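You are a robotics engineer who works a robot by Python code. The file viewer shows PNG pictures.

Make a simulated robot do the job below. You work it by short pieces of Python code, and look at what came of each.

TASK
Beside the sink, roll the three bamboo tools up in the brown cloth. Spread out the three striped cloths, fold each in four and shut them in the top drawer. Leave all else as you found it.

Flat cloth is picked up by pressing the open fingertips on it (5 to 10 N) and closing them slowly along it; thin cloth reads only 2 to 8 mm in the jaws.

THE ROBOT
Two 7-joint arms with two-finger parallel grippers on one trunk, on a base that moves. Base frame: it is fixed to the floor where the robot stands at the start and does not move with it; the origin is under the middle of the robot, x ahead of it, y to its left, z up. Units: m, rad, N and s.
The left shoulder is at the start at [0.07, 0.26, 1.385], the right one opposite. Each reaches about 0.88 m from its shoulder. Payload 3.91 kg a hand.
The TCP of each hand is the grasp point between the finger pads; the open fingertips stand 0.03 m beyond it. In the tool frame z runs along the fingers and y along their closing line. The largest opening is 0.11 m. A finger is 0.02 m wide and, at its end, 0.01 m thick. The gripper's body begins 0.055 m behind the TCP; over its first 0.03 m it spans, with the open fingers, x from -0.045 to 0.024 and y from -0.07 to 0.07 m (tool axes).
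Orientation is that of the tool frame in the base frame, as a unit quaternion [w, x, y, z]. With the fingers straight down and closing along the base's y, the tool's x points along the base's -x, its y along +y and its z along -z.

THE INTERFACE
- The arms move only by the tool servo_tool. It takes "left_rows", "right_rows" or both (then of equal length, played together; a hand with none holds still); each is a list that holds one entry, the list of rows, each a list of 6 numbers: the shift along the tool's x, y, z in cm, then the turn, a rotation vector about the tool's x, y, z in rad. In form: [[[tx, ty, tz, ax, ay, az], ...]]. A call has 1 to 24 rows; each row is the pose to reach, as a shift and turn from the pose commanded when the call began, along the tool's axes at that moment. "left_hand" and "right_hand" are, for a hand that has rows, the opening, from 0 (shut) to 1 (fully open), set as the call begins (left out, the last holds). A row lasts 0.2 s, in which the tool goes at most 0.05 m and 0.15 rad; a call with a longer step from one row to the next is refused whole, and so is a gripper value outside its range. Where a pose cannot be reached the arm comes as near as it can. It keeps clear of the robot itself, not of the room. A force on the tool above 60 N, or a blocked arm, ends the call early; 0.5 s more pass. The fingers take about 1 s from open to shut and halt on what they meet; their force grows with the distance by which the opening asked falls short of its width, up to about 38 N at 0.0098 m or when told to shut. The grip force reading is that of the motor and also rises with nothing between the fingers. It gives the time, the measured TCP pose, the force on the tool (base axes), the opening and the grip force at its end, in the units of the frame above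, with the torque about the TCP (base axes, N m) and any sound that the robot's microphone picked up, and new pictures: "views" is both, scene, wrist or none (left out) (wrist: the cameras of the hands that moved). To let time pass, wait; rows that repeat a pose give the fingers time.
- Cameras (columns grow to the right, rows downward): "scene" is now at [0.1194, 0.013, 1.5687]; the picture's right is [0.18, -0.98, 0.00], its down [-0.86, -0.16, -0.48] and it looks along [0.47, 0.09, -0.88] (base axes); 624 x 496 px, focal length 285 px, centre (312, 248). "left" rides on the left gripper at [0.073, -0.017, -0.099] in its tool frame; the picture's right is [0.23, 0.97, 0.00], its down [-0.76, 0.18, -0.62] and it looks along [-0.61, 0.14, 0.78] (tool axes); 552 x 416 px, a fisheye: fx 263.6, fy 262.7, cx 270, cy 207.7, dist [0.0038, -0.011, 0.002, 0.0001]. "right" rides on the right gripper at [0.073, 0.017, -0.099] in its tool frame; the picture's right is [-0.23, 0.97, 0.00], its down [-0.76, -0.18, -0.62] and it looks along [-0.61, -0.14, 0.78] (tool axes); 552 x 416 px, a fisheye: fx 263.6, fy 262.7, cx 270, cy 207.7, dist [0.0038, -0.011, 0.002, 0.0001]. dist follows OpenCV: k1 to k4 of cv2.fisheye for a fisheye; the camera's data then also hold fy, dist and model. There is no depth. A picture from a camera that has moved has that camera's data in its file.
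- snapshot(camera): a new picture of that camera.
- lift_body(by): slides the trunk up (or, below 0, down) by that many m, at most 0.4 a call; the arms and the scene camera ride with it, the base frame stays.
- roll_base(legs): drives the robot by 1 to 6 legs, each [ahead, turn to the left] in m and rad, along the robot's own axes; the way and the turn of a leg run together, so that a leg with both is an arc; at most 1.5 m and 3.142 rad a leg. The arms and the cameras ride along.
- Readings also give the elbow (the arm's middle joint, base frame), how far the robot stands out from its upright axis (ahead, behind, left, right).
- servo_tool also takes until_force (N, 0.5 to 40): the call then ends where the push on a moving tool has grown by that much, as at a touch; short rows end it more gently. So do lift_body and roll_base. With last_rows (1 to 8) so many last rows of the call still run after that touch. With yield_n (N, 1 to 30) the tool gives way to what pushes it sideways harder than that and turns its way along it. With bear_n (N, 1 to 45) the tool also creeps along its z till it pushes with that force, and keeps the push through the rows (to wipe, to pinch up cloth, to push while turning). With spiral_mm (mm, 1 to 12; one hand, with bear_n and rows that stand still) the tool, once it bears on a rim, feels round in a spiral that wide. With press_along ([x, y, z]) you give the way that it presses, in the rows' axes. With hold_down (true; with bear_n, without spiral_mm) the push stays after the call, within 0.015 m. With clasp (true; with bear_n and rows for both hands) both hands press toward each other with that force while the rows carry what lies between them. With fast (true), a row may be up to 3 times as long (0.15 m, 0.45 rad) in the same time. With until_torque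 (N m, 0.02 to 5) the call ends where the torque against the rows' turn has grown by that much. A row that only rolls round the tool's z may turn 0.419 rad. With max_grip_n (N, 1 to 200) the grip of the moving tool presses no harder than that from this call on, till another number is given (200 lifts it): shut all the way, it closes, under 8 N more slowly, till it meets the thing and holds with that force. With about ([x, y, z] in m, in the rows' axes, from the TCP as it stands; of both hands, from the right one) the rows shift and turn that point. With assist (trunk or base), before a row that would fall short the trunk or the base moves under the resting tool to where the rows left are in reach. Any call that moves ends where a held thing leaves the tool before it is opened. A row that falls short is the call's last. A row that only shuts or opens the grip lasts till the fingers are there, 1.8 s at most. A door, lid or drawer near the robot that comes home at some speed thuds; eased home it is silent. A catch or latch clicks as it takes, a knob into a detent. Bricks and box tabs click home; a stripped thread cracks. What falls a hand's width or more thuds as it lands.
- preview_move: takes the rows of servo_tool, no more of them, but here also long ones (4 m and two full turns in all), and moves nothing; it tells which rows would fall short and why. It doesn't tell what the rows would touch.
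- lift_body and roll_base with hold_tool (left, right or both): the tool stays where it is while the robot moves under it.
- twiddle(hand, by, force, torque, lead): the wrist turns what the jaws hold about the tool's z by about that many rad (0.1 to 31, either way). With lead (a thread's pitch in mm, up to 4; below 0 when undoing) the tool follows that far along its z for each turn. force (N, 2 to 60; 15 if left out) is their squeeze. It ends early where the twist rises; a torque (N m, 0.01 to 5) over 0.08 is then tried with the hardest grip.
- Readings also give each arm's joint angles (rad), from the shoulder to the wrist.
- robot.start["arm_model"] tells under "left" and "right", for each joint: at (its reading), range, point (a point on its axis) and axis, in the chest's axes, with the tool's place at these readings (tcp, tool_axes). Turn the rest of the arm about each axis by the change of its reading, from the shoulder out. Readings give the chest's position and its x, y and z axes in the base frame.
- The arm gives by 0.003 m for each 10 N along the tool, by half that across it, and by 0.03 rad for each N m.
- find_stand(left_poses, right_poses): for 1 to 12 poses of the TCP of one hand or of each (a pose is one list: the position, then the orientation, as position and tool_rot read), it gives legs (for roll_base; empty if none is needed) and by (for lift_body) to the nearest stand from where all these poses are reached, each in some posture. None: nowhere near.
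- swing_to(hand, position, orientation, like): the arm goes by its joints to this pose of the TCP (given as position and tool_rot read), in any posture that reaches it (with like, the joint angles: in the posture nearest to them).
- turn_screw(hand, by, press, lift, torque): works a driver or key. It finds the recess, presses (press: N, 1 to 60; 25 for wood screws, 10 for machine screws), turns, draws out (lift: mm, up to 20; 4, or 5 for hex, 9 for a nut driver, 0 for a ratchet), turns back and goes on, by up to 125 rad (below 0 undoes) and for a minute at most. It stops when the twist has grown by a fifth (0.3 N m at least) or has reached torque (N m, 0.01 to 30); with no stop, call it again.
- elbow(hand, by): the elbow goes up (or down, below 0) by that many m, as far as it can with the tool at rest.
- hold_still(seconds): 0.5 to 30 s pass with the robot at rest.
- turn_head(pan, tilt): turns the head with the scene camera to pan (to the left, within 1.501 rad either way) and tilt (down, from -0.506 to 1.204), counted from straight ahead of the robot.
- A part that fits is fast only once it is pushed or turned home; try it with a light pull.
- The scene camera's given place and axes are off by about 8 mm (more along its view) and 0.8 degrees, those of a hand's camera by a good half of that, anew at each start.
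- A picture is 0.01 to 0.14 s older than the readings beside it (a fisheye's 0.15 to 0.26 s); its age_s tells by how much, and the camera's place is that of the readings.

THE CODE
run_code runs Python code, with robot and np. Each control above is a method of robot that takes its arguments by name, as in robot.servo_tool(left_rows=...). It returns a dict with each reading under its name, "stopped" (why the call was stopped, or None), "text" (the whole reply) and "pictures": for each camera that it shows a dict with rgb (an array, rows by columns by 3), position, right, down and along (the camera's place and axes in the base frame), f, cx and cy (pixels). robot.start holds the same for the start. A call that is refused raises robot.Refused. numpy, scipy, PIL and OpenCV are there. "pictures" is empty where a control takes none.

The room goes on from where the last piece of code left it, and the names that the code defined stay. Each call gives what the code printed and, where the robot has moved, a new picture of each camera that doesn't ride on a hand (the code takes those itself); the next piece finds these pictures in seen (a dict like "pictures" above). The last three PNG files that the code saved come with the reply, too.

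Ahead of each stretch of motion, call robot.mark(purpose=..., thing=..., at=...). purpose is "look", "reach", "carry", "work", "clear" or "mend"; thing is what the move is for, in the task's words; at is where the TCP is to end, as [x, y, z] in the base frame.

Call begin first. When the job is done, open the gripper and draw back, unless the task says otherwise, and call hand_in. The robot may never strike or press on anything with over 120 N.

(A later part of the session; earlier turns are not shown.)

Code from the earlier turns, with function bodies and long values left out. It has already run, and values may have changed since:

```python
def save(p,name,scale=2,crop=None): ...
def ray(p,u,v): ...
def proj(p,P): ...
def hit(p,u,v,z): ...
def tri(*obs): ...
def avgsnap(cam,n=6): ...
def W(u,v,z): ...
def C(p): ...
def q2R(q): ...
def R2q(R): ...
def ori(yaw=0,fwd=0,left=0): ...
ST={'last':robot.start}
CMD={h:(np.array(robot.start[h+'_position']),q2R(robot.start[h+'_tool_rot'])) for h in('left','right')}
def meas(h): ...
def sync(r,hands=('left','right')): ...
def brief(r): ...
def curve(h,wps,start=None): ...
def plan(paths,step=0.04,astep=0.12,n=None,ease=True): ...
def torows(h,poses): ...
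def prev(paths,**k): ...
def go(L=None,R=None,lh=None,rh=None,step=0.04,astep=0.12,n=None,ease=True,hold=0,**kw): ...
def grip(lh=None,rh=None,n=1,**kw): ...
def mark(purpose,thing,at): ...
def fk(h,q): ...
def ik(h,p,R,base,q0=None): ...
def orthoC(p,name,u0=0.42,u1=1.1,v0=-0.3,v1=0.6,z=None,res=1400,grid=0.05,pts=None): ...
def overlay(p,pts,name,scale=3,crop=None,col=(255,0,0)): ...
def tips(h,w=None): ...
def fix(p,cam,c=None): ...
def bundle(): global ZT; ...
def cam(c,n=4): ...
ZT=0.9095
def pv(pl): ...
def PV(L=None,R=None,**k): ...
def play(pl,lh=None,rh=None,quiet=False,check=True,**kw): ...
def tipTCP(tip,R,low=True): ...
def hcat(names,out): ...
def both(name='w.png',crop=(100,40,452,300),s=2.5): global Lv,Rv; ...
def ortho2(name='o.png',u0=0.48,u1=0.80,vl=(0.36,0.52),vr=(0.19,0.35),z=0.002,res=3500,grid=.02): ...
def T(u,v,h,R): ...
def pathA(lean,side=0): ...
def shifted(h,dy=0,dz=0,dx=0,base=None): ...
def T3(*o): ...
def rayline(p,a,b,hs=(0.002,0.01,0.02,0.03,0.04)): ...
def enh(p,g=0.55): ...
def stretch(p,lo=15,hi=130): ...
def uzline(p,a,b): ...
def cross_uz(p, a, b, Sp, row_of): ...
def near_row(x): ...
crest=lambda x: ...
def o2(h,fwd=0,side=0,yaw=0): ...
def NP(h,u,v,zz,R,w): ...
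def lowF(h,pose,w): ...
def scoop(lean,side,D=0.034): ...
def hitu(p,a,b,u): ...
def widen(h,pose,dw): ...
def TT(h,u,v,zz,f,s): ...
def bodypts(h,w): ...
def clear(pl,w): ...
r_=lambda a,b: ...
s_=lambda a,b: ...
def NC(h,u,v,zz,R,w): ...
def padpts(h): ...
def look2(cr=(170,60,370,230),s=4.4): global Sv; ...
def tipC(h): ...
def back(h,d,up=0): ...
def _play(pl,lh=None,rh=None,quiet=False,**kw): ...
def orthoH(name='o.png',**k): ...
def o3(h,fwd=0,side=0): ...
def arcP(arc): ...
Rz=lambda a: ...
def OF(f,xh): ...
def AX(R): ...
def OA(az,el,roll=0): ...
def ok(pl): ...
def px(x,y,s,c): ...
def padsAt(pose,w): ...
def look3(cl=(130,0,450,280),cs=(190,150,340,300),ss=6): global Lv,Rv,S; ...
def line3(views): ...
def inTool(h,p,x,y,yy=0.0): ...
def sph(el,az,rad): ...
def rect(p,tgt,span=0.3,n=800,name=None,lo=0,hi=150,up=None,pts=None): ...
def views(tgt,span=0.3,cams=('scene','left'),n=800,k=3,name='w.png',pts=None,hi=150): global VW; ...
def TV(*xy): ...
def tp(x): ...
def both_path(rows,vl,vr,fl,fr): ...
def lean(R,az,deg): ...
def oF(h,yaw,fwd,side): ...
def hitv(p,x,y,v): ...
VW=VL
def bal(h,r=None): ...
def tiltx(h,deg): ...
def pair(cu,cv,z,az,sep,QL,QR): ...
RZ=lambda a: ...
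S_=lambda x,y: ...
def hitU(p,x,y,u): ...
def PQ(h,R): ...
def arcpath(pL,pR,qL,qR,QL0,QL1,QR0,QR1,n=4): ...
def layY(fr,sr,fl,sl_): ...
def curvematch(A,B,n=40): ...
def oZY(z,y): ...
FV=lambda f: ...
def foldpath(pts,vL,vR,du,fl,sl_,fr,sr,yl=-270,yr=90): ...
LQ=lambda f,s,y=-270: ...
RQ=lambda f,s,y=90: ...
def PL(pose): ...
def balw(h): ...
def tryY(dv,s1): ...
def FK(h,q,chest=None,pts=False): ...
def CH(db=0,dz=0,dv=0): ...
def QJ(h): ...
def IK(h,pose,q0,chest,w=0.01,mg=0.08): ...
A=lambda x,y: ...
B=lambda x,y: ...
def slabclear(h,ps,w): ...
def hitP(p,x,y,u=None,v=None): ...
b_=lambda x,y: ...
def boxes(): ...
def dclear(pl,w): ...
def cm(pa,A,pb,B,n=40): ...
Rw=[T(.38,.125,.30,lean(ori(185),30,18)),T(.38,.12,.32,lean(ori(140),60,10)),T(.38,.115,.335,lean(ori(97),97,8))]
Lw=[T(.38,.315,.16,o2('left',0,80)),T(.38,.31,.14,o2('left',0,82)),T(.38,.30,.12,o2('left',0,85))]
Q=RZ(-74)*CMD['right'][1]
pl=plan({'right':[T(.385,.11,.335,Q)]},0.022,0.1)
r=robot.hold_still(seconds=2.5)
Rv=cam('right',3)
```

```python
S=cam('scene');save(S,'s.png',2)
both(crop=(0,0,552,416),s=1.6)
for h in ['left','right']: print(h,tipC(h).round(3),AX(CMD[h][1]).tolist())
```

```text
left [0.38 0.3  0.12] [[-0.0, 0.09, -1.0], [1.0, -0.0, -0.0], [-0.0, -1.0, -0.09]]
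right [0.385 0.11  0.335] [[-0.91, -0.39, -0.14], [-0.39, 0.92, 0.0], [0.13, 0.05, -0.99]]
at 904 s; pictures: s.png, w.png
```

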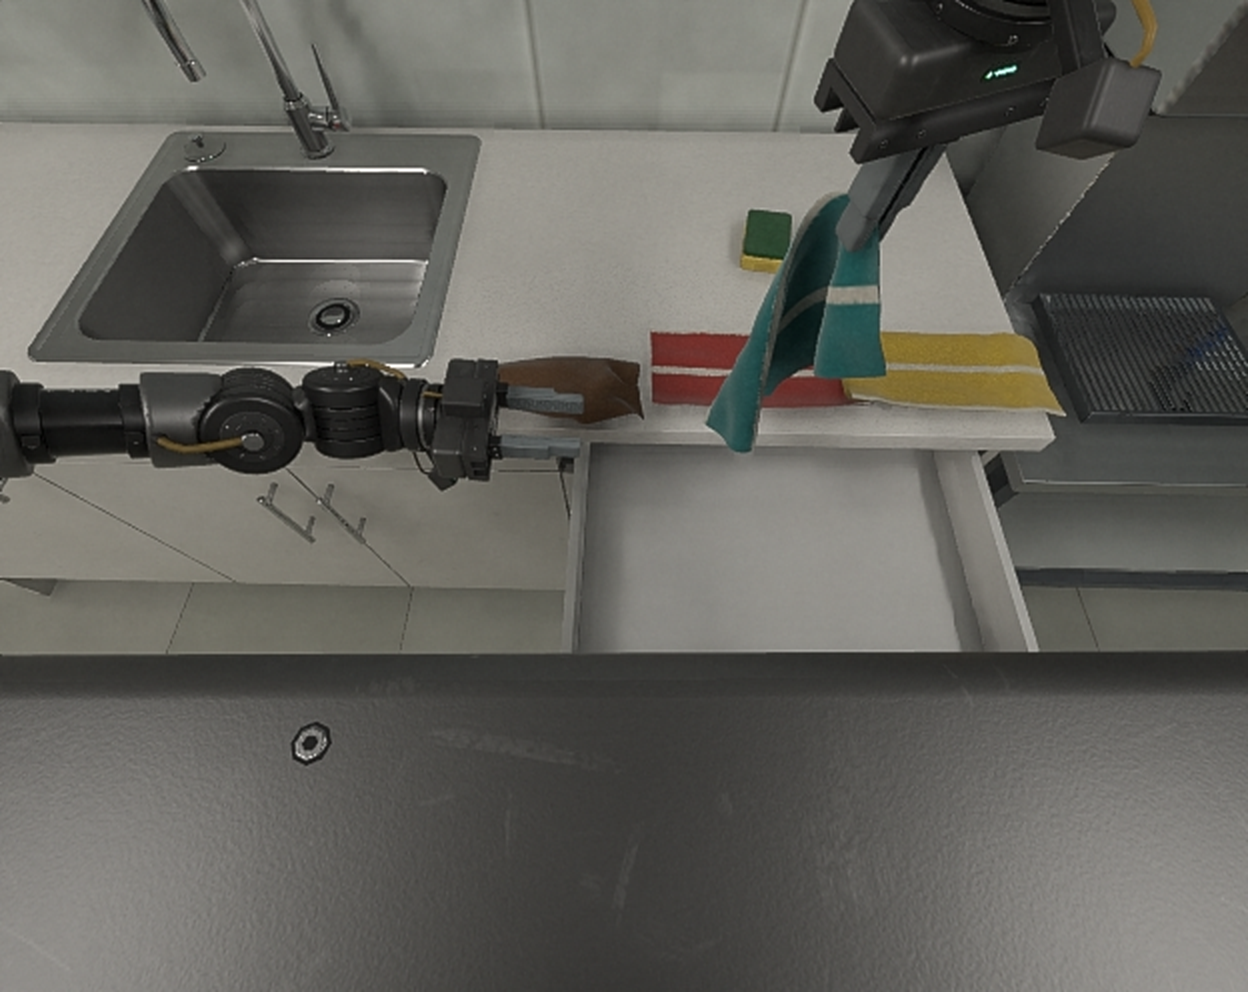

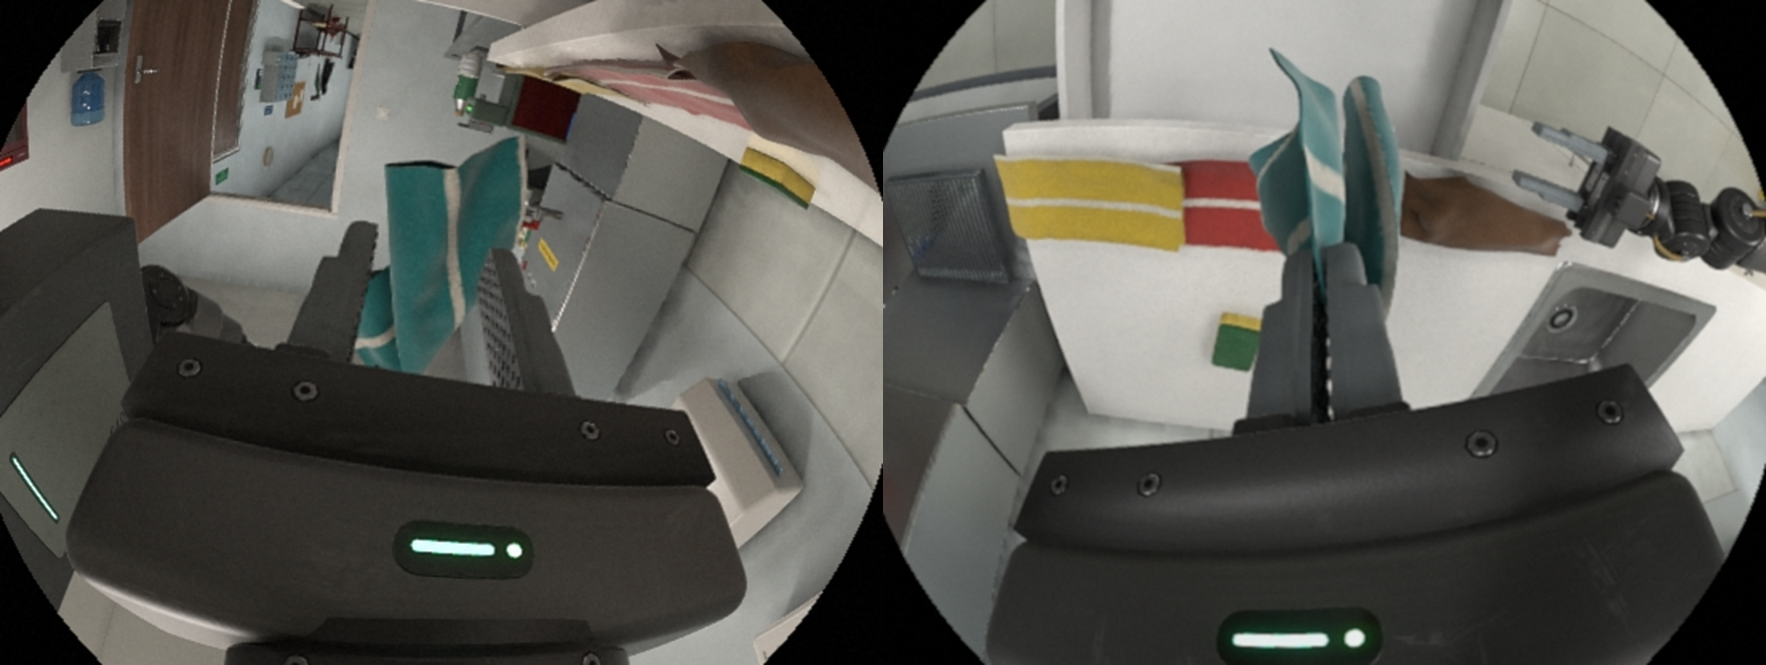

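```python
views((0.375,0.13,0.21),0.33,cams=('scene','left'),n=880)
```

```text
at 904 s; pictures: w.png
```

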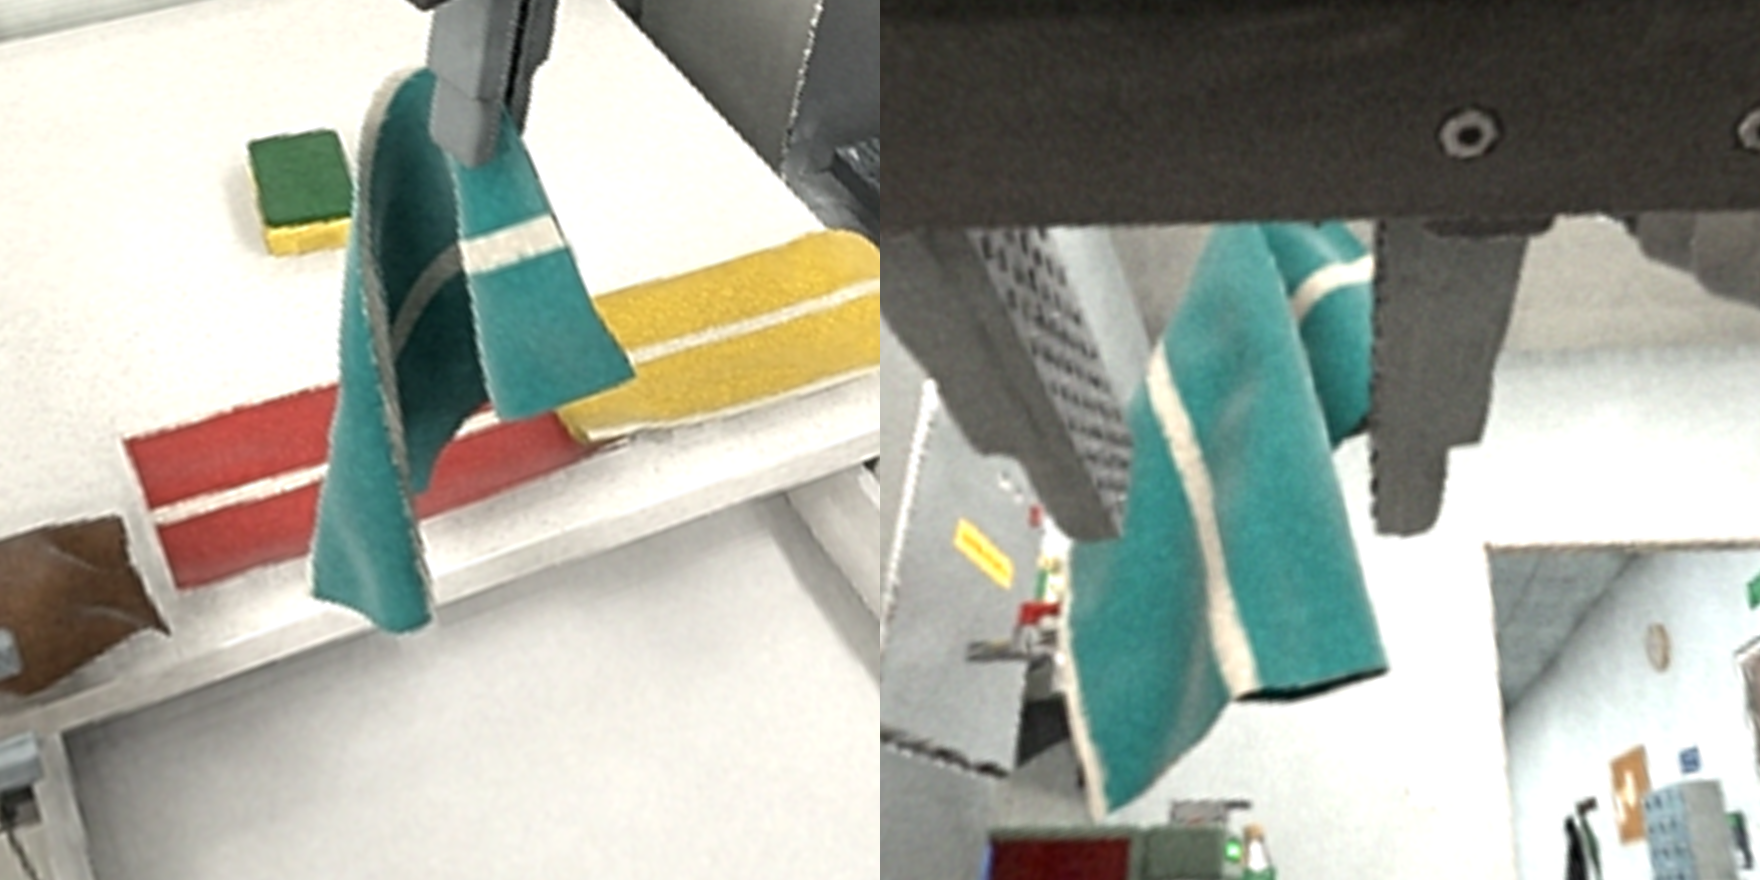

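```python
views((0.37,0.09,0.24),0.25,cams=('scene','right'),n=880)
print(np.round(C(np.array(VW['scene']['position'])),3),np.round(C(np.array(VW['right']['position'])),3))
```

```text
[0.069 0.254 1.492] [0.299 0.089 1.357]
at 904 s; pictures: w.png
```

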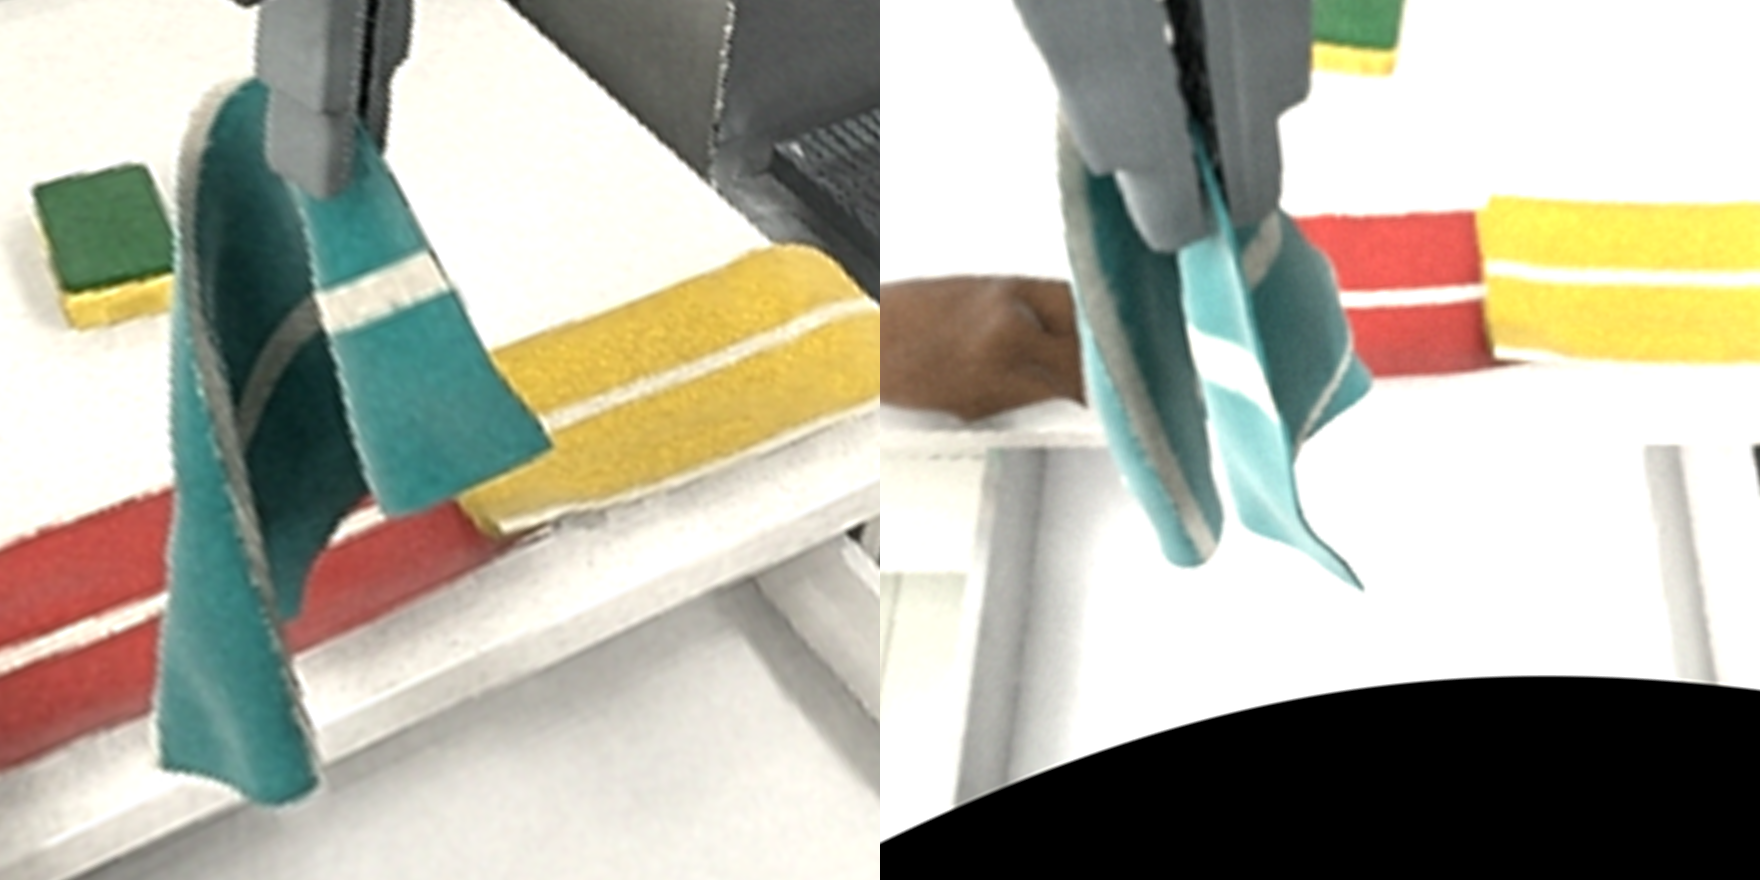

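```python
def trackIK(h,ps,q=None,chest=None):
    q=QJ(h) if q is None else q;out=[]
    for p in ps:
        q,e,a=IK(h,p,q,chest or CH());out.append((q,e,a))
    return out
QR=CMD['right'][1]
for (u,v,hh) in [(0.55,0.16,0.335),(0.58,0.18,0.335),(0.55,0.22,0.335),(0.60,0.12,0.335)]:
    pl=plan({'right':[T(u,v,hh,QR)]})
    t=pv(pl)['text'];r=trackIK('right',pl['right'])[-1]
    print((u,v),t[:150].replace('\n',' '),r[0].round(2),round(r[1],4),round(r[2],3))
    lob=np.array([u-0.032,v+0.035,hh-0.2])
    for yaw in (0,20):
        for f in (60,80):
            Q=ori(yaw);Q=RZ(yaw)*ori(0,f)
            z=np.array(AX(Q)[2]);pre=lob-z*0.04
            pl=plan({'left':[T(*pre,Q),T(*(lob+z*0.02),Q)]})
            t=pv(pl)['text'];r=trackIK('left',pl['left'])[-1]
            print('    ',yaw,f,t[:150].replace('\n',' '),r[0].round(2),round(r[1],4),round(r[2],3))
```

```text
(0.55, 0.16) every row is in reach [ 2.24  0.16 -2.03  1.4  -1.25  0.6   2.43] 0.0 0.0
     0 60 left hand would fall short: row 11, 12, 13, 14, 15, 16 (row 11: the arm would meet the robot's body; short by 0.012 m and 0.14 rad; another posture of [ 0.43 -0.32 -1.01  1.67  1.39 -0.91 -0.56] 0.0098 0.088
     0 80 left hand would fall short: row 13, 14, 15, 16 (row 13: the arm would meet the robot's body; short by 0.011 m and 0.105 rad; another posture of the ar [ 0.35 -0.28 -1.09  1.62  1.25 -0.52 -0.37] 0.0 0.0
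     20 60 left hand would fall short: row 11, 12, 13, 14, 15, 16, 17, 18, 19 (row 11: the arm would meet the robot's body; short by 0.008 m and 0.105 rad; anoth [ 0.43 -0.32 -1.04  1.56  1.39 -0.75 -0.32] 0.0308 0.296
     20 80 left hand would fall short: row 13, 14, 15, 16, 17, 18, 19 (row 13: the arm would meet the robot's body; short by 0.011 m and 0.157 rad; the last pose [ 0.37 -0.32 -1.12  1.47  1.39 -0.39 -0.27] 0.0198 0.193
(0.58, 0.18) every row is in reach [ 2.22  0.04 -2.11  1.2  -1.23  0.68  2.34] 0.0 0.0
     0 60 left hand would fall short: row 11, 12, 13, 14, 15, 16 (row 11: the arm would meet the robot's body; short by 0.009 m and 0.07 rad; another posture of [ 0.5  -0.32 -0.95  1.62  1.39 -0.96 -0.58] 0.0043 0.037
     0 80 left hand would fall short: row 14 (row 14: the arm would meet the robot's body; short by 0.016 m and 0.105 rad; another posture of the arm reaches th [ 0.43 -0.21 -1.09  1.59  1.22 -0.6  -0.27] 0.0 0.0
     20 60 left hand would fall short: row 11, 12, 13, 14, 15, 16, 17, 18, 19 (row 11: the arm would meet the robot's body; short by 0.004 m and 0.052 rad; anoth [ 0.51 -0.32 -0.99  1.48  1.39 -0.81 -0.3 ] 0.0261 0.24
     20 80 left hand would fall short: row 13, 14, 15, 16, 17, 18, 19 (row 13: the arm would meet the robot's body; short by 0.005 m and 0.052 rad; another postu [ 0.44 -0.32 -1.08  1.39  1.39 -0.45 -0.23] 0.0145 0.146
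(0.55, 0.22) every row is in reach [ 2.23  0.01 -2.03  1.28 -1.23  0.65  2.48] 0.0 0.0
     0 60 left hand would fall short: row 11, 12, 13, 14, 15, 16 (row 11: the arm would meet the robot's body; short by 0.009 m and 0.105 rad; another posture o [ 0.34 -0.32 -0.84  1.84  1.39 -0.88 -0.8 ] 0.0056 0.051
     0 80 left hand would fall short: row 14 (row 14: the arm would meet the robot's body; short by 0.006 m and 0.052 rad; another posture of the arm reaches th [ 0.34 -0.13 -1.07  1.8   1.25 -0.6  -0.39] 0.0 0.0
     20 60 left hand would fall short: row 12, 13, 14, 15, 16, 17, 18, 19 (row 12: the arm would meet the robot's body; short by 0.011 m and 0.157 rad; another p [ 0.33 -0.32 -0.89  1.71  1.39 -0.66 -0.53] 0.0237 0.23
     20 80 left hand would fall short: row 14, 15, 16, 17, 18, 19 (row 14: the arm would meet the robot's body; short by 0.009 m and 0.122 rad; the last pose is  [ 0.3  -0.32 -0.99  1.59  1.39 -0.33 -0.41] 0.0087 0.087
(0.6, 0.12) every row is in reach [ 2.21  0.13 -2.16  1.17 -1.24  0.69  2.21] 0.0 0.0
     0 60 every row is in reach [ 1.01 -0.15 -1.61  1.42  0.95 -1.53  0.64] 0.0 0.0
     0 80 left hand would fall short: row 13, 14, 15, 16 (row 13: the arm would meet the robot's body; short by 0.018 m and 0.122 rad; another posture of the ar [ 0.56 -0.32 -1.2   1.31  1.24 -0.64 -0.07] 0.0 0.0
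     20 60 left hand would fall short: row 11, 12, 13, 14, 15, 16, 17, 18, 19 (row 11: the arm would meet the robot's body; short by 0.008 m and 0.07 rad; anothe [ 1.08 -0.24 -1.48  1.27  0.01 -1.79  1.63] 0.0 0.0
     20 80 left hand would fall short: row 12, 13, 14, 15, 16, 17, 18, 19 (row 12: the arm would meet the robot's body; short by 0.011 m and 0.105 rad; another p [ 0.69 -0.32 -1.37  1.13  1.39 -0.77  0.13] 0.0235 0.237
at 904 s; pictures: scene
```

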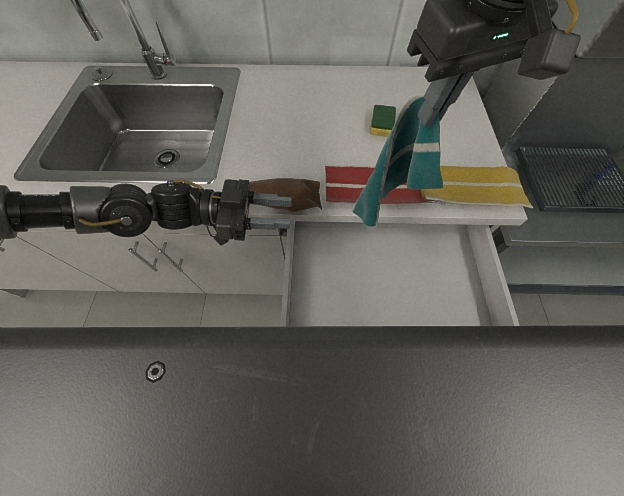

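```python
def rz2(a,p): a=np.radians(a);return np.array([np.cos(a)*p[0]-np.sin(a)*p[1],np.sin(a)*p[0]+np.cos(a)*p[1],p[2]])
off=np.array([0.353,0.145,0.135])-tipC('right')
for (u,v,hh,dy) in [(0.58,0.18,0.335,-33),(0.60,0.14,0.335,-40),(0.60,0.17,0.31,-40),(0.62,0.15,0.31,-45)]:
    pl=plan({'right':[T(u,v,hh,RZ(dy)*QR)]})
    t=pv(pl)['text'];r=trackIK('right',pl['right'])[-1]
    print((u,v,hh,dy),t[:150].replace('\n',' '),r[0].round(2),round(r[1],4),round(r[2],3))
    lob=np.array([u,v,hh])+rz2(dy,off)
    for yaw in (25+dy,10+dy):
        for f in (65,80):
            Q=RZ(yaw)*ori(0,f)
            z=np.array(AX(Q)[2]);pre=lob-z*0.04
            pl=plan({'left':[T(*pre,Q),T(*(lob+z*0.02),Q)]})
            t=pv(pl)['text'];r=trackIK('left',pl['left'])[-1]
            print('    ',yaw,f,t[:110].replace('\n',' '),r[0].round(2),round(r[1],4),round(r[2],3),clear(pl,0.05))
```

```text
(0.58, 0.18, 0.335, -33) every row is in reach [ 2.18 -0.01 -2.06  1.11 -1.39  0.63  2.83] 0.0 0.0
     -8 65 left hand would fall short: row 13 (row 13: the arm would meet the robot's body; short by 0.013 m and 0.07 rad [ 0.42 -0.27 -0.8   1.69  1.   -0.94 -0.46] 0.0 0.0 {'left': (0.1175, 0.0866)}
     -8 80 every row is in reach [ 0.63  0.01 -1.3   1.63  1.11 -0.82  0.08] 0.0 0.0 {'left': (0.1205, 0.0549)}
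     -23 65 every row is in reach [ 1.09  0.3  -1.52  1.8  -0.06 -1.11  1.4 ] 0.0 0.0 {'left': (0.1175, 0.086)}
     -23 80 every row is in reach [ 0.85  0.26 -1.51  1.74  0.7  -0.85  0.64] 0.0 0.0 {'left': (0.1208, 0.0549)}
(0.6, 0.14, 0.335, -40) every row is in reach [ 2.18  0.01 -2.14  1.04 -1.39  0.66  2.84] 0.0 0.0
     -15 65 every row is in reach [ 1.    0.12 -1.44  1.61  0.18 -1.21  1.12] 0.0 0.0 {'left': (0.1175, 0.086)}
     -15 80 every row is in reach [ 0.79  0.04 -1.43  1.52  0.85 -0.86  0.46] 0.0 0.0 {'left': (0.1207, 0.0549)}
     -30 65 every row is in reach [ 1.23  0.23 -1.64  1.64 -0.16 -0.9   1.57] 0.0 0.0 {'left': (0.1175, 0.0856)}
     -30 80 every row is in reach [ 0.98  0.23 -1.58  1.6   0.47 -0.74  0.93] 0.0 0.0 {'left': (0.1205, 0.0549)}
(0.6, 0.17, 0.31, -40) every row is in reach [ 2.12 -0.03 -2.09  1.02 -1.39  0.61  2.88] 0.0 0.0
     -15 65 every row is in reach [ 0.95  0.19 -1.45  1.63  0.27 -1.15  1.05] 0.0 0.0 {'left': (0.0925, 0.061)}
     -15 80 every row is in reach [ 0.77  0.12 -1.45  1.54  0.83 -0.82  0.52] 0.0 0.0 {'left': (0.0968, 0.0299)}
     -30 65 every row is in reach [ 1.18  0.3  -1.65  1.66 -0.05 -0.86  1.47] 0.0 0.0 {'left': (0.0925, 0.061)}
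     -30 80 every row is in reach [ 0.94  0.29 -1.6   1.6   0.49 -0.67  0.93] 0.0 0.0 {'left': (0.0968, 0.0299)}
(0.62, 0.15, 0.31, -45) every row is in reach [ 2.1  -0.06 -2.19  0.89 -1.39  0.68  2.85] 0.0 0.0
     -20 65 every row is in reach [ 1.07  0.17 -1.51  1.52  0.   -1.01  1.34] 0.0 0.0 {'left': (0.0925, 0.061)}
     -20 80 every row is in reach [ 0.88  0.13 -1.51  1.45  0.63 -0.77  0.77] 0.0 0.0 {'left': (0.0968, 0.0299)}
     -35 65 every row is in reach [ 1.22  0.25 -1.68  1.52 -0.09 -0.68  1.49] 0.0 0.0 {'left': (0.0925, 0.061)}
     -35 80 every row is in reach [ 1.01  0.25 -1.61  1.47  0.37 -0.54  1.07] 0.0 0.0 {'left': (0.0968, 0.0299)}
at 904 s; pictures: scene
```

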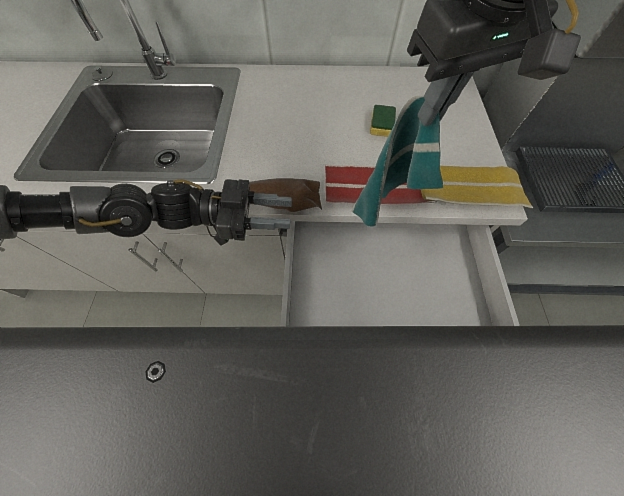

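```python
dy=-42;pR=np.array([0.60,0.15,0.335]);lob=pR+rz2(dy,off);Q=RZ(25+dy)*ori(0,80);z=np.array(AX(Q)[2]);pre=lob-z*0.07
pl=plan({'right':[T(*pR,RZ(dy)*QR)],'left':[T(*pre,Q)]},step=0.022,astep=0.1)
print(len(pl['left']),pv(pl)['text'][:200],clear(pl,0.05),lob,pre)
mark('reach','teal striped cloth, lower end of the crease',T(*pre,Q)[0])
r=play(pl,lh=0.5)
ST['last']=robot.hold_still(seconds=1.5)
views(tuple(lob+[0,0,0.03]),0.25,cams=('scene','left'),n=880)
```

```text
14 every row is in reach {'right': (0.3336, 0.4158), 'left': (0.1159, 0.0803)} [0.59963894 0.19742225 0.135     ] [0.53383894 0.21772225 0.1469    ]
t=907.0 stop=None
  l uvz=[0.506  0.2269 1.061 ] F=[1.  0.4 0.5] w=0.1098 g=0.0 q=[ 0.7   0.13 -1.51  1.88  1.22 -0.91  0.06]
  r uvz=[0.5958 0.1526 1.2748] F=[1.3 0.8 0.4] w=0.0027 g=19.7 q=[ 2.19 -0.02 -2.18  1.04 -1.34  0.7   2.9 ]
  left joints allow a turn about the tool's z of: [3.142, -3.142]
  right joints allow a turn about the tool's z of: [0.175, -6.283]
at 910 s; pictures: scene, w.png
```

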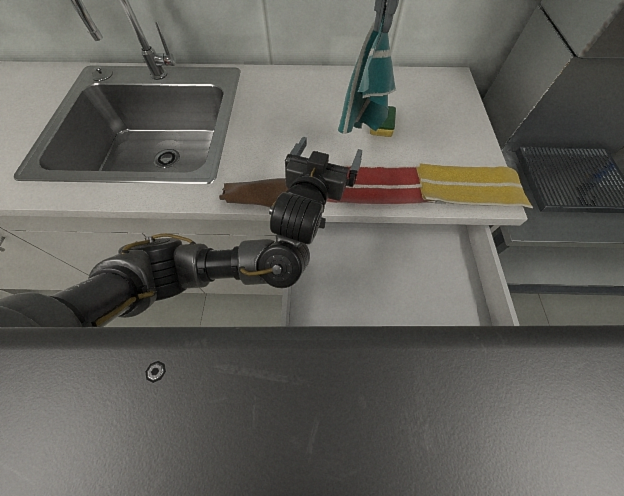

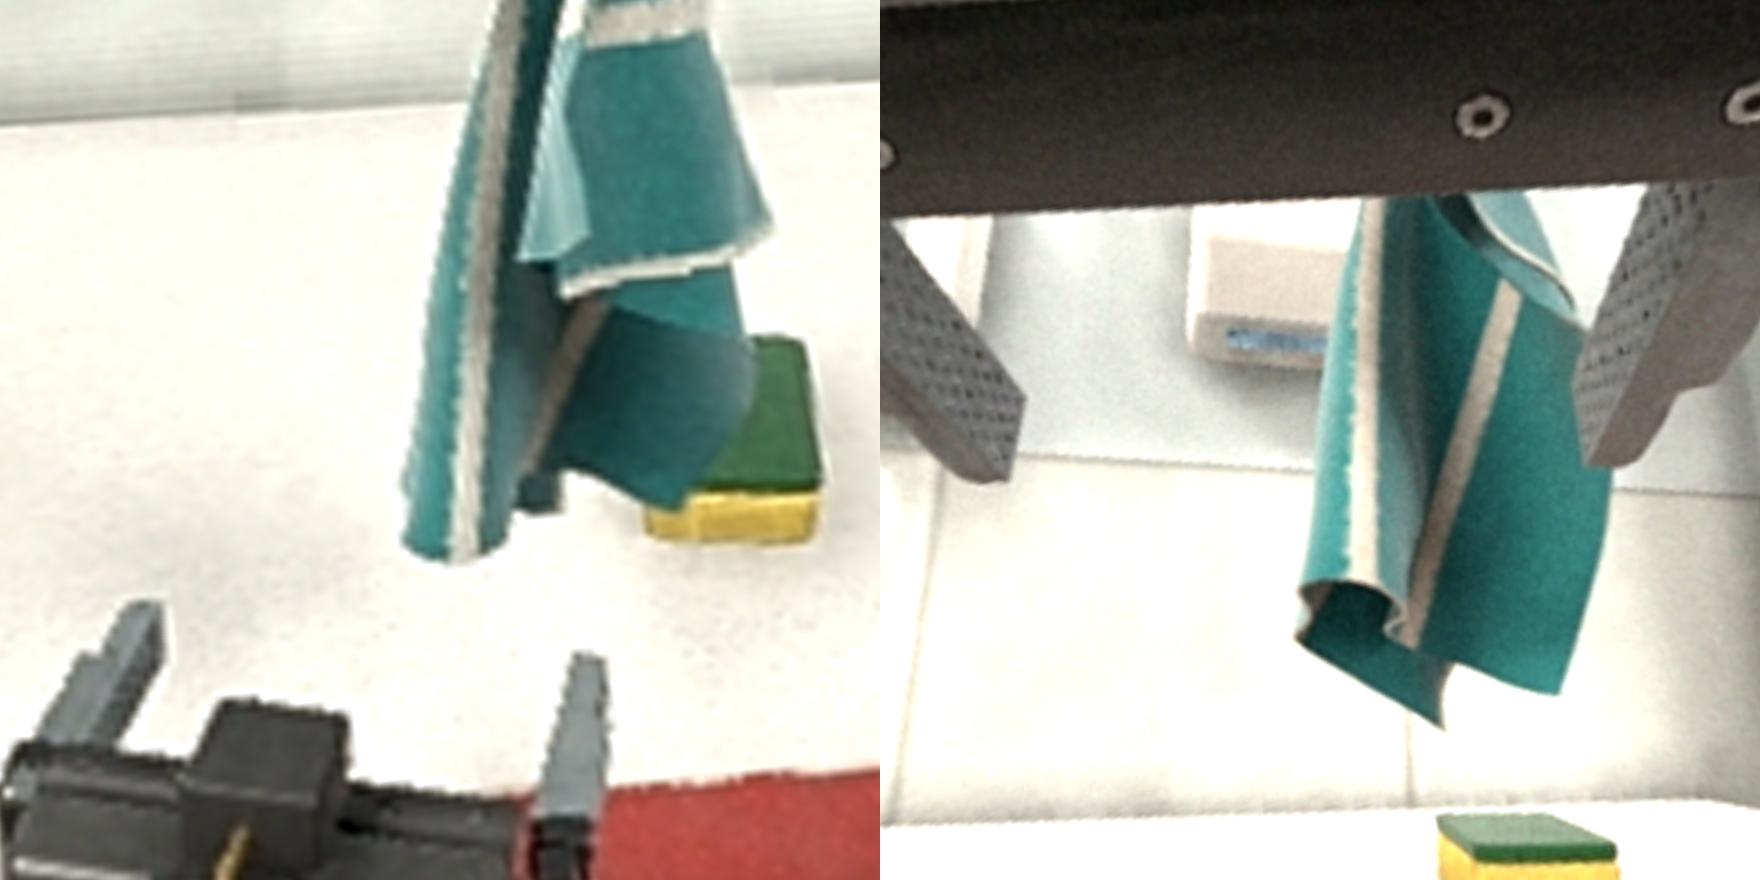

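```python
print('stripe end',TV((462,562),(1366,583)))
print('b corner right',TV((683,512),(1558,694)))
print('b corner left',TV((556,512),(1444,729)))
print('quarter right',TV((528,478),(1410,647)))
cm(VW['scene'],[(466,500),(475,400),(482,300)],VW['left'],[(1366-880,583),(1363-880,450),(1368-880,320),(1374-880,200)])
for p in [(403,545),(505,548)]:
    cm(VW['scene'],[p],VW['left'],[(1308-880,612),(1301-880,592),(1320-880,581),(1366-880,583),(1392-880,598),(1397-880,612),(1385-880,630)])
print(tipC('left'))
```

```text
stripe end (array([0.5919, 0.1894, 0.1244]), [0.0025, 0.0025])
b corner right (array([0.6383, 0.1128, 0.0969]), [0.0033, 0.0033])
b corner left (array([0.6545, 0.1486, 0.0862]), [0.0055, 0.0055])
quarter right (array([0.6438, 0.1614, 0.1112]), [0.0037, 0.0037])
(466, 500) [487. 357.] (array([0.5609, 0.1945, 0.1745]), [0.0, 0.0])
(475, 400) [492. 239.] (array([0.5614, 0.1924, 0.2076]), [0.0, 0.0])
(482, 300) [494. 200.] (array([0.5752, 0.1882, 0.2292]), [0.0009, 0.0009])
(403, 545) [421. 593.] (array([0.6035, 0.2049, 0.1226]), [0.0031, 0.0031])
(505, 548) [509. 596.] (array([0.6009, 0.1778, 0.1218]), [0.0001, 0.0001])
[0.5338 0.2177 0.1469]
at 910 s; pictures: none, as the robot has not moved
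```

```python
views((0.595,0.185,0.13),0.16,cams=('scene','left'),n=880)
```

```text
at 910 s; pictures: w.png
```

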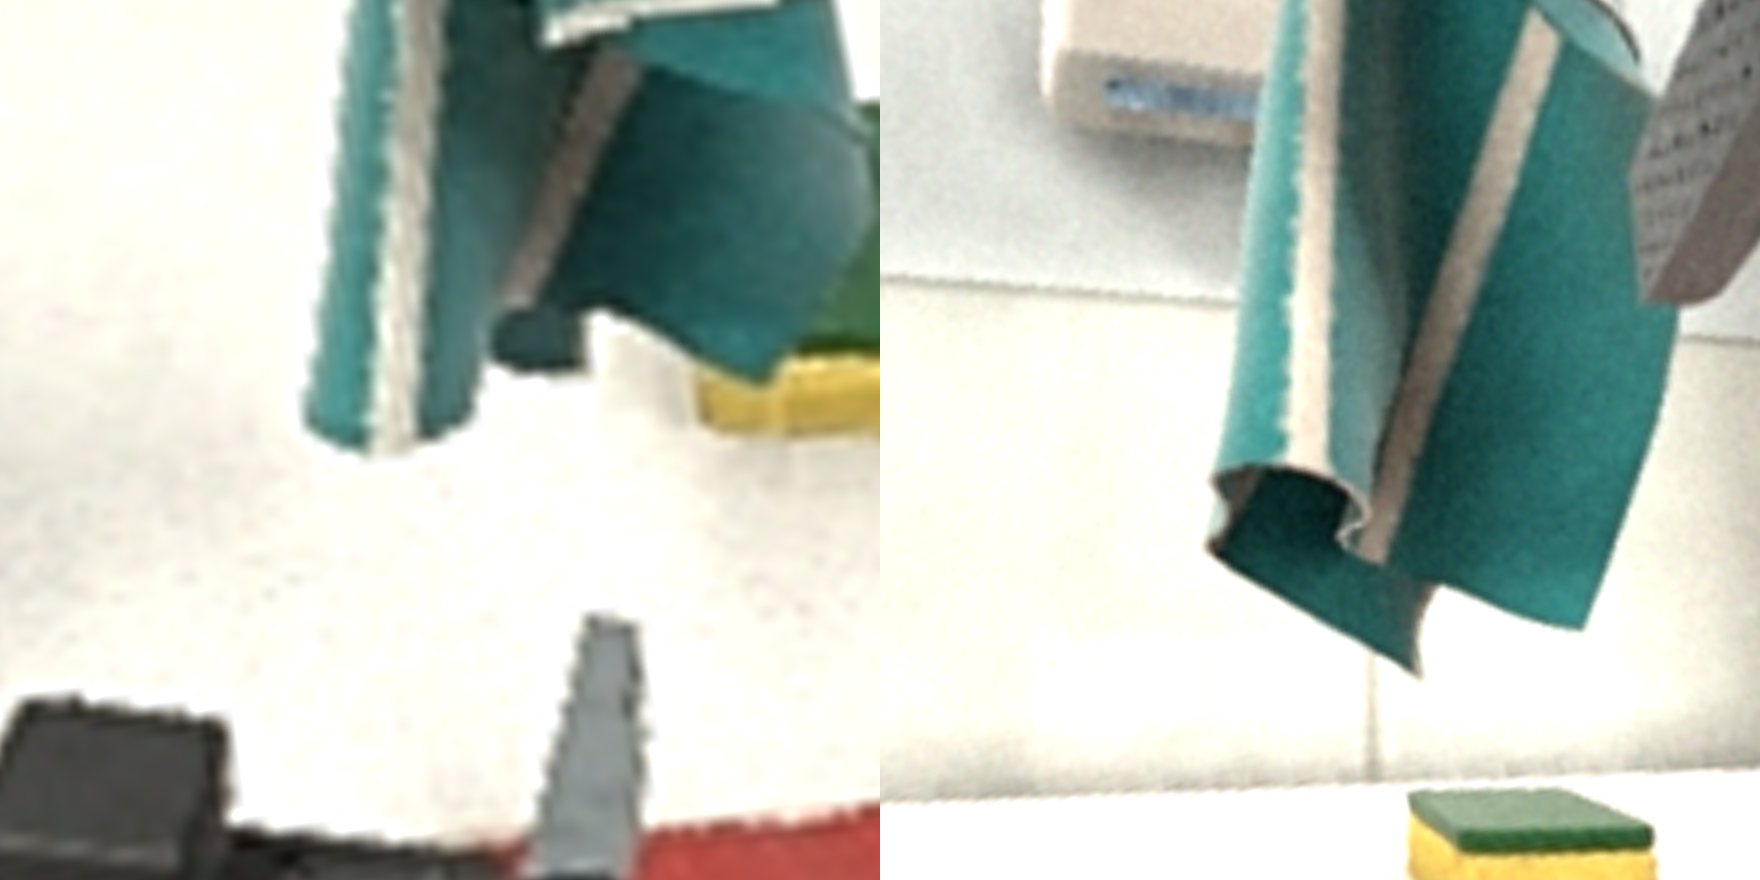

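```python
e=TV((395,456),(1308,469));print(e)
for y in (0.1244,):
  for p in [(1208,548),(1228,515),(1213,485),(1230,469),(1270,464),(1308,469),(1345,487),(1367,515),(1345,540),(1375,562)]:
    print(p,(C(hit(VW['left'],p[0]-880,p[1],ZT+e[0][2]))).round(3))
print(TV((762,385),(1583,630)),TV((580,372),(1420,676)),TV((515,305),(1375,562)))
```

```text
(array([0.596 , 0.1901, 0.1251]), [0.0031, 0.0031])
(1208, 548) [0.842 0.158 1.035]
(1228, 515) [0.698 0.181 1.035]
(1213, 485) [0.629 0.198 1.035]
(1230, 469) [0.603 0.2   1.035]
(1270, 464) [0.594 0.195 1.035]
(1308, 469) [0.599 0.186 1.035]
(1345, 487) [0.625 0.171 1.035]
(1367, 515) [0.688 0.145 1.035]
(1345, 540) [0.783 0.122 1.035]
(1375, 562) [0.929 0.061 1.035]
(array([0.6402, 0.112 , 0.0963]), [0.003, 0.003]) (array([0.6624, 0.1441, 0.0853]), [0.0034, 0.0034]) (array([0.6529, 0.1588, 0.1117]), [0.0038, 0.0038])
at 910 s; pictures: none, as the robot has not moved
```

```python
Q=CMD['left'][1];z=np.array(AX(Q)[2])
g=np.array([0.599,0.187,0.139])+z*0.022
pl=plan({'left':[T(*(g-z*0.045),Q),T(*g,Q)]},step=0.02)
print(len(pl['left']),clear(pl,0.05),g)
mark('reach','teal striped cloth, lower end of the crease',T(*g,Q)[0])
r=play(pl,lh=0.05)
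views((0.605,0.185,0.14),0.16,cams=('scene','left'),n=880)
```

```text
6 {'left': (0.1254, 0.0585)} [0.61968 0.18062 0.13526]
t=911.3 stop=None
  l uvz=[0.5919 0.1894 1.0491] F=[0.6 0.5 0.1] w=0.0783 g=0.0 q=[ 0.79  0.06 -1.39  1.53  0.77 -0.85  0.49]
  r uvz=[0.5959 0.1521 1.2745] F=[1.5 0.9 0.4] w=0.0027 g=19.8 q=[ 2.19 -0.02 -2.18  1.04 -1.34  0.7   2.9 ]
  left joints allow a turn about the tool's z of: [6.283, -1.571]
at 912 s; pictures: scene, w.png
```

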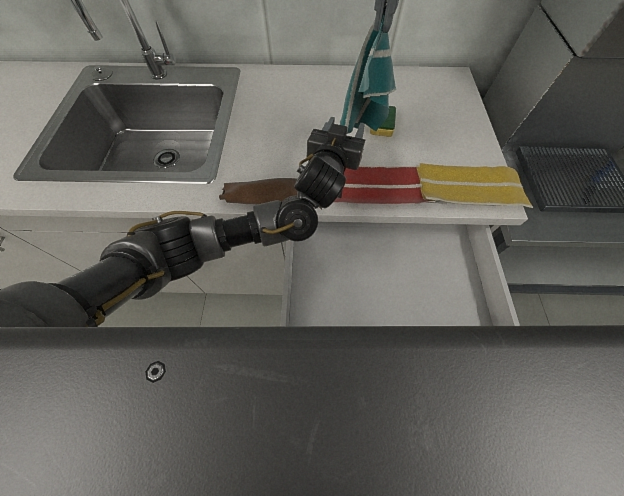

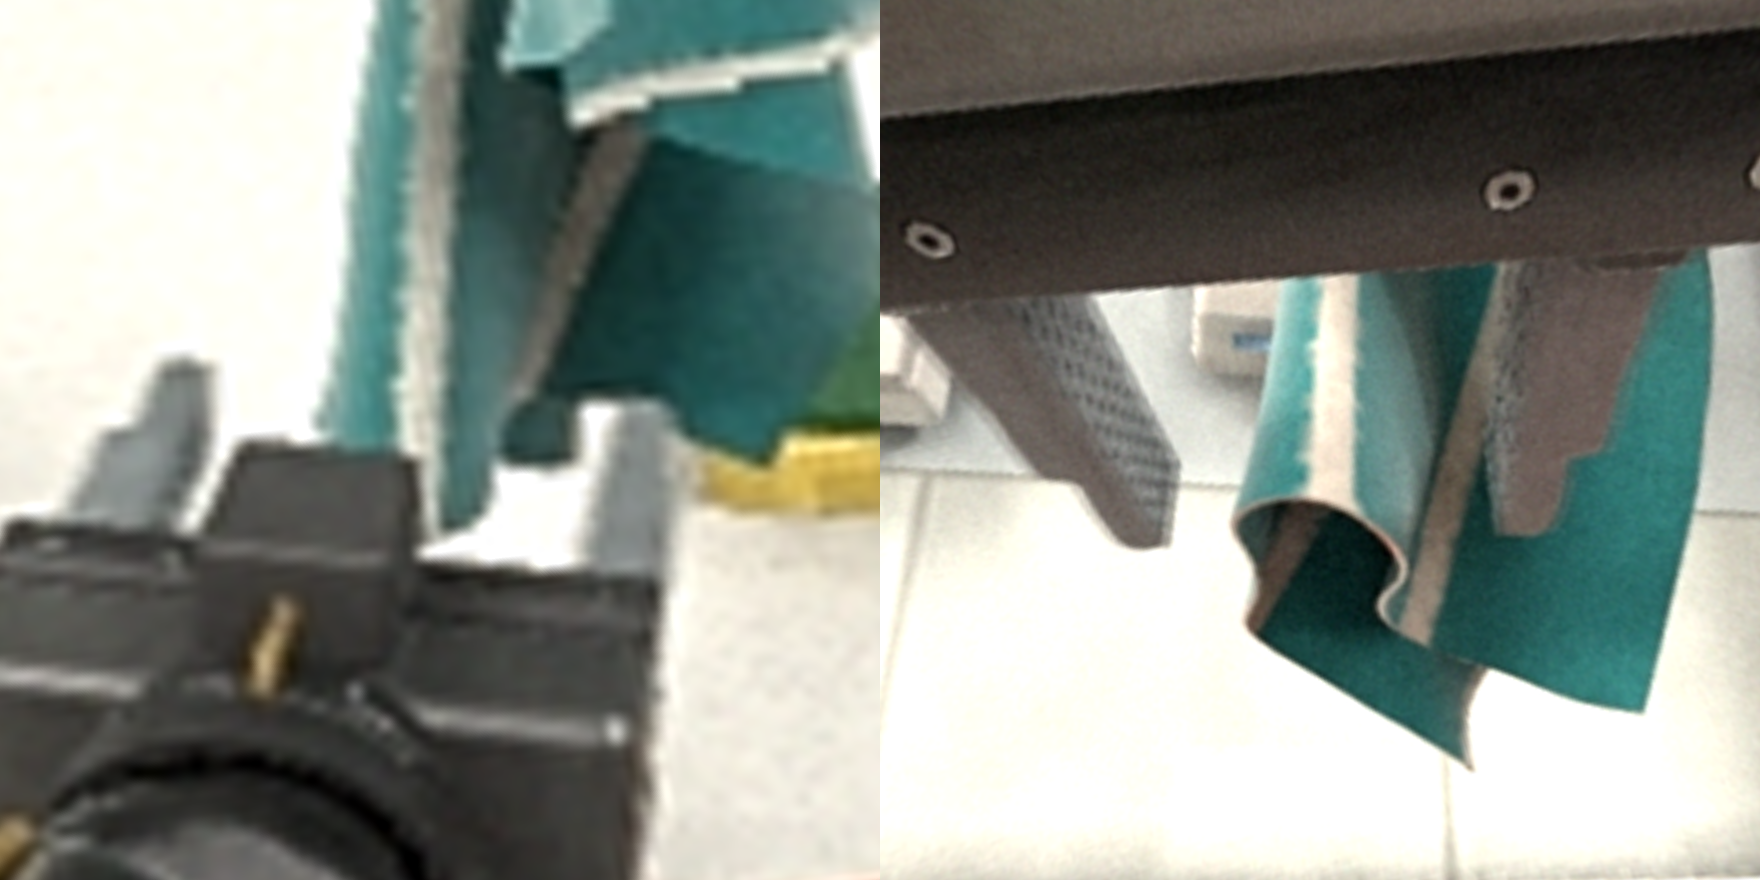

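```python
p=VW['left'];o,d=ray(p,1332-880,501)
# earlier ray of the same camera
Q=CMD['left'][1];p_old=T(*pre,Q)[0]+Q.apply([0.073,-0.017,-0.099]);X_old=W(0.599,0.186,ZT+0.1251);d_old=(X_old-p_old)/np.linalg.norm(X_old-p_old)
A_=np.c_[d/np.linalg.norm(d),-d_old];s=np.linalg.lstsq(A_,p_old-o,rcond=None)[0];X=o+s[0]*d/np.linalg.norm(d)
print(C(X)-[0,0,ZT],np.linalg.norm(X-(p_old+s[1]*d_old)),'in tool',Q.inv().apply(X-CMD['left'][0]))
for hh in (0.12,0.125,0.13):
    X=hit(p,1332-880,501,ZT+hh);print(hh,Q.inv().apply(X-CMD['left'][0]).round(4))
```

```text
[0.5971 0.1843 0.126 ] 0.002396929317911909 in tool [ 0.01308327 -0.00309411  0.00927593]
0.12 [ 0.0222 -0.0053 -0.0082]
0.125 [ 0.0146 -0.0035  0.0064]
0.13 [ 0.0069 -0.0016  0.021 ]
at 912 s; pictures: none, as the robot has not moved
```

```python
p0,Q=CMD['left'];tg=(p0+Q.apply([-0.001,-0.002,0.003]),Q)
r=play({'left':[tg]*7},lh=0.0,max_grip_n=20)
views((0.605,0.185,0.16),0.22,cams=('scene','left'),n=880)
```

```text
t=914.4 stop=None
  l uvz=[0.5948 0.1865 1.0499] F=[0.5 0.  0.3] w=0.0103 g=0.0 q=[ 0.79  0.05 -1.38  1.52  0.76 -0.84  0.49]
  r uvz=[0.5959 0.1521 1.2744] F=[1.2 1.  0.6] w=0.0027 g=19.2 q=[ 2.19 -0.02 -2.18  1.04 -1.34  0.7   2.9 ]
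  left joints allow a turn about the tool's z of: [6.109, -1.571]
at 915 s; pictures: scene, w.png
```

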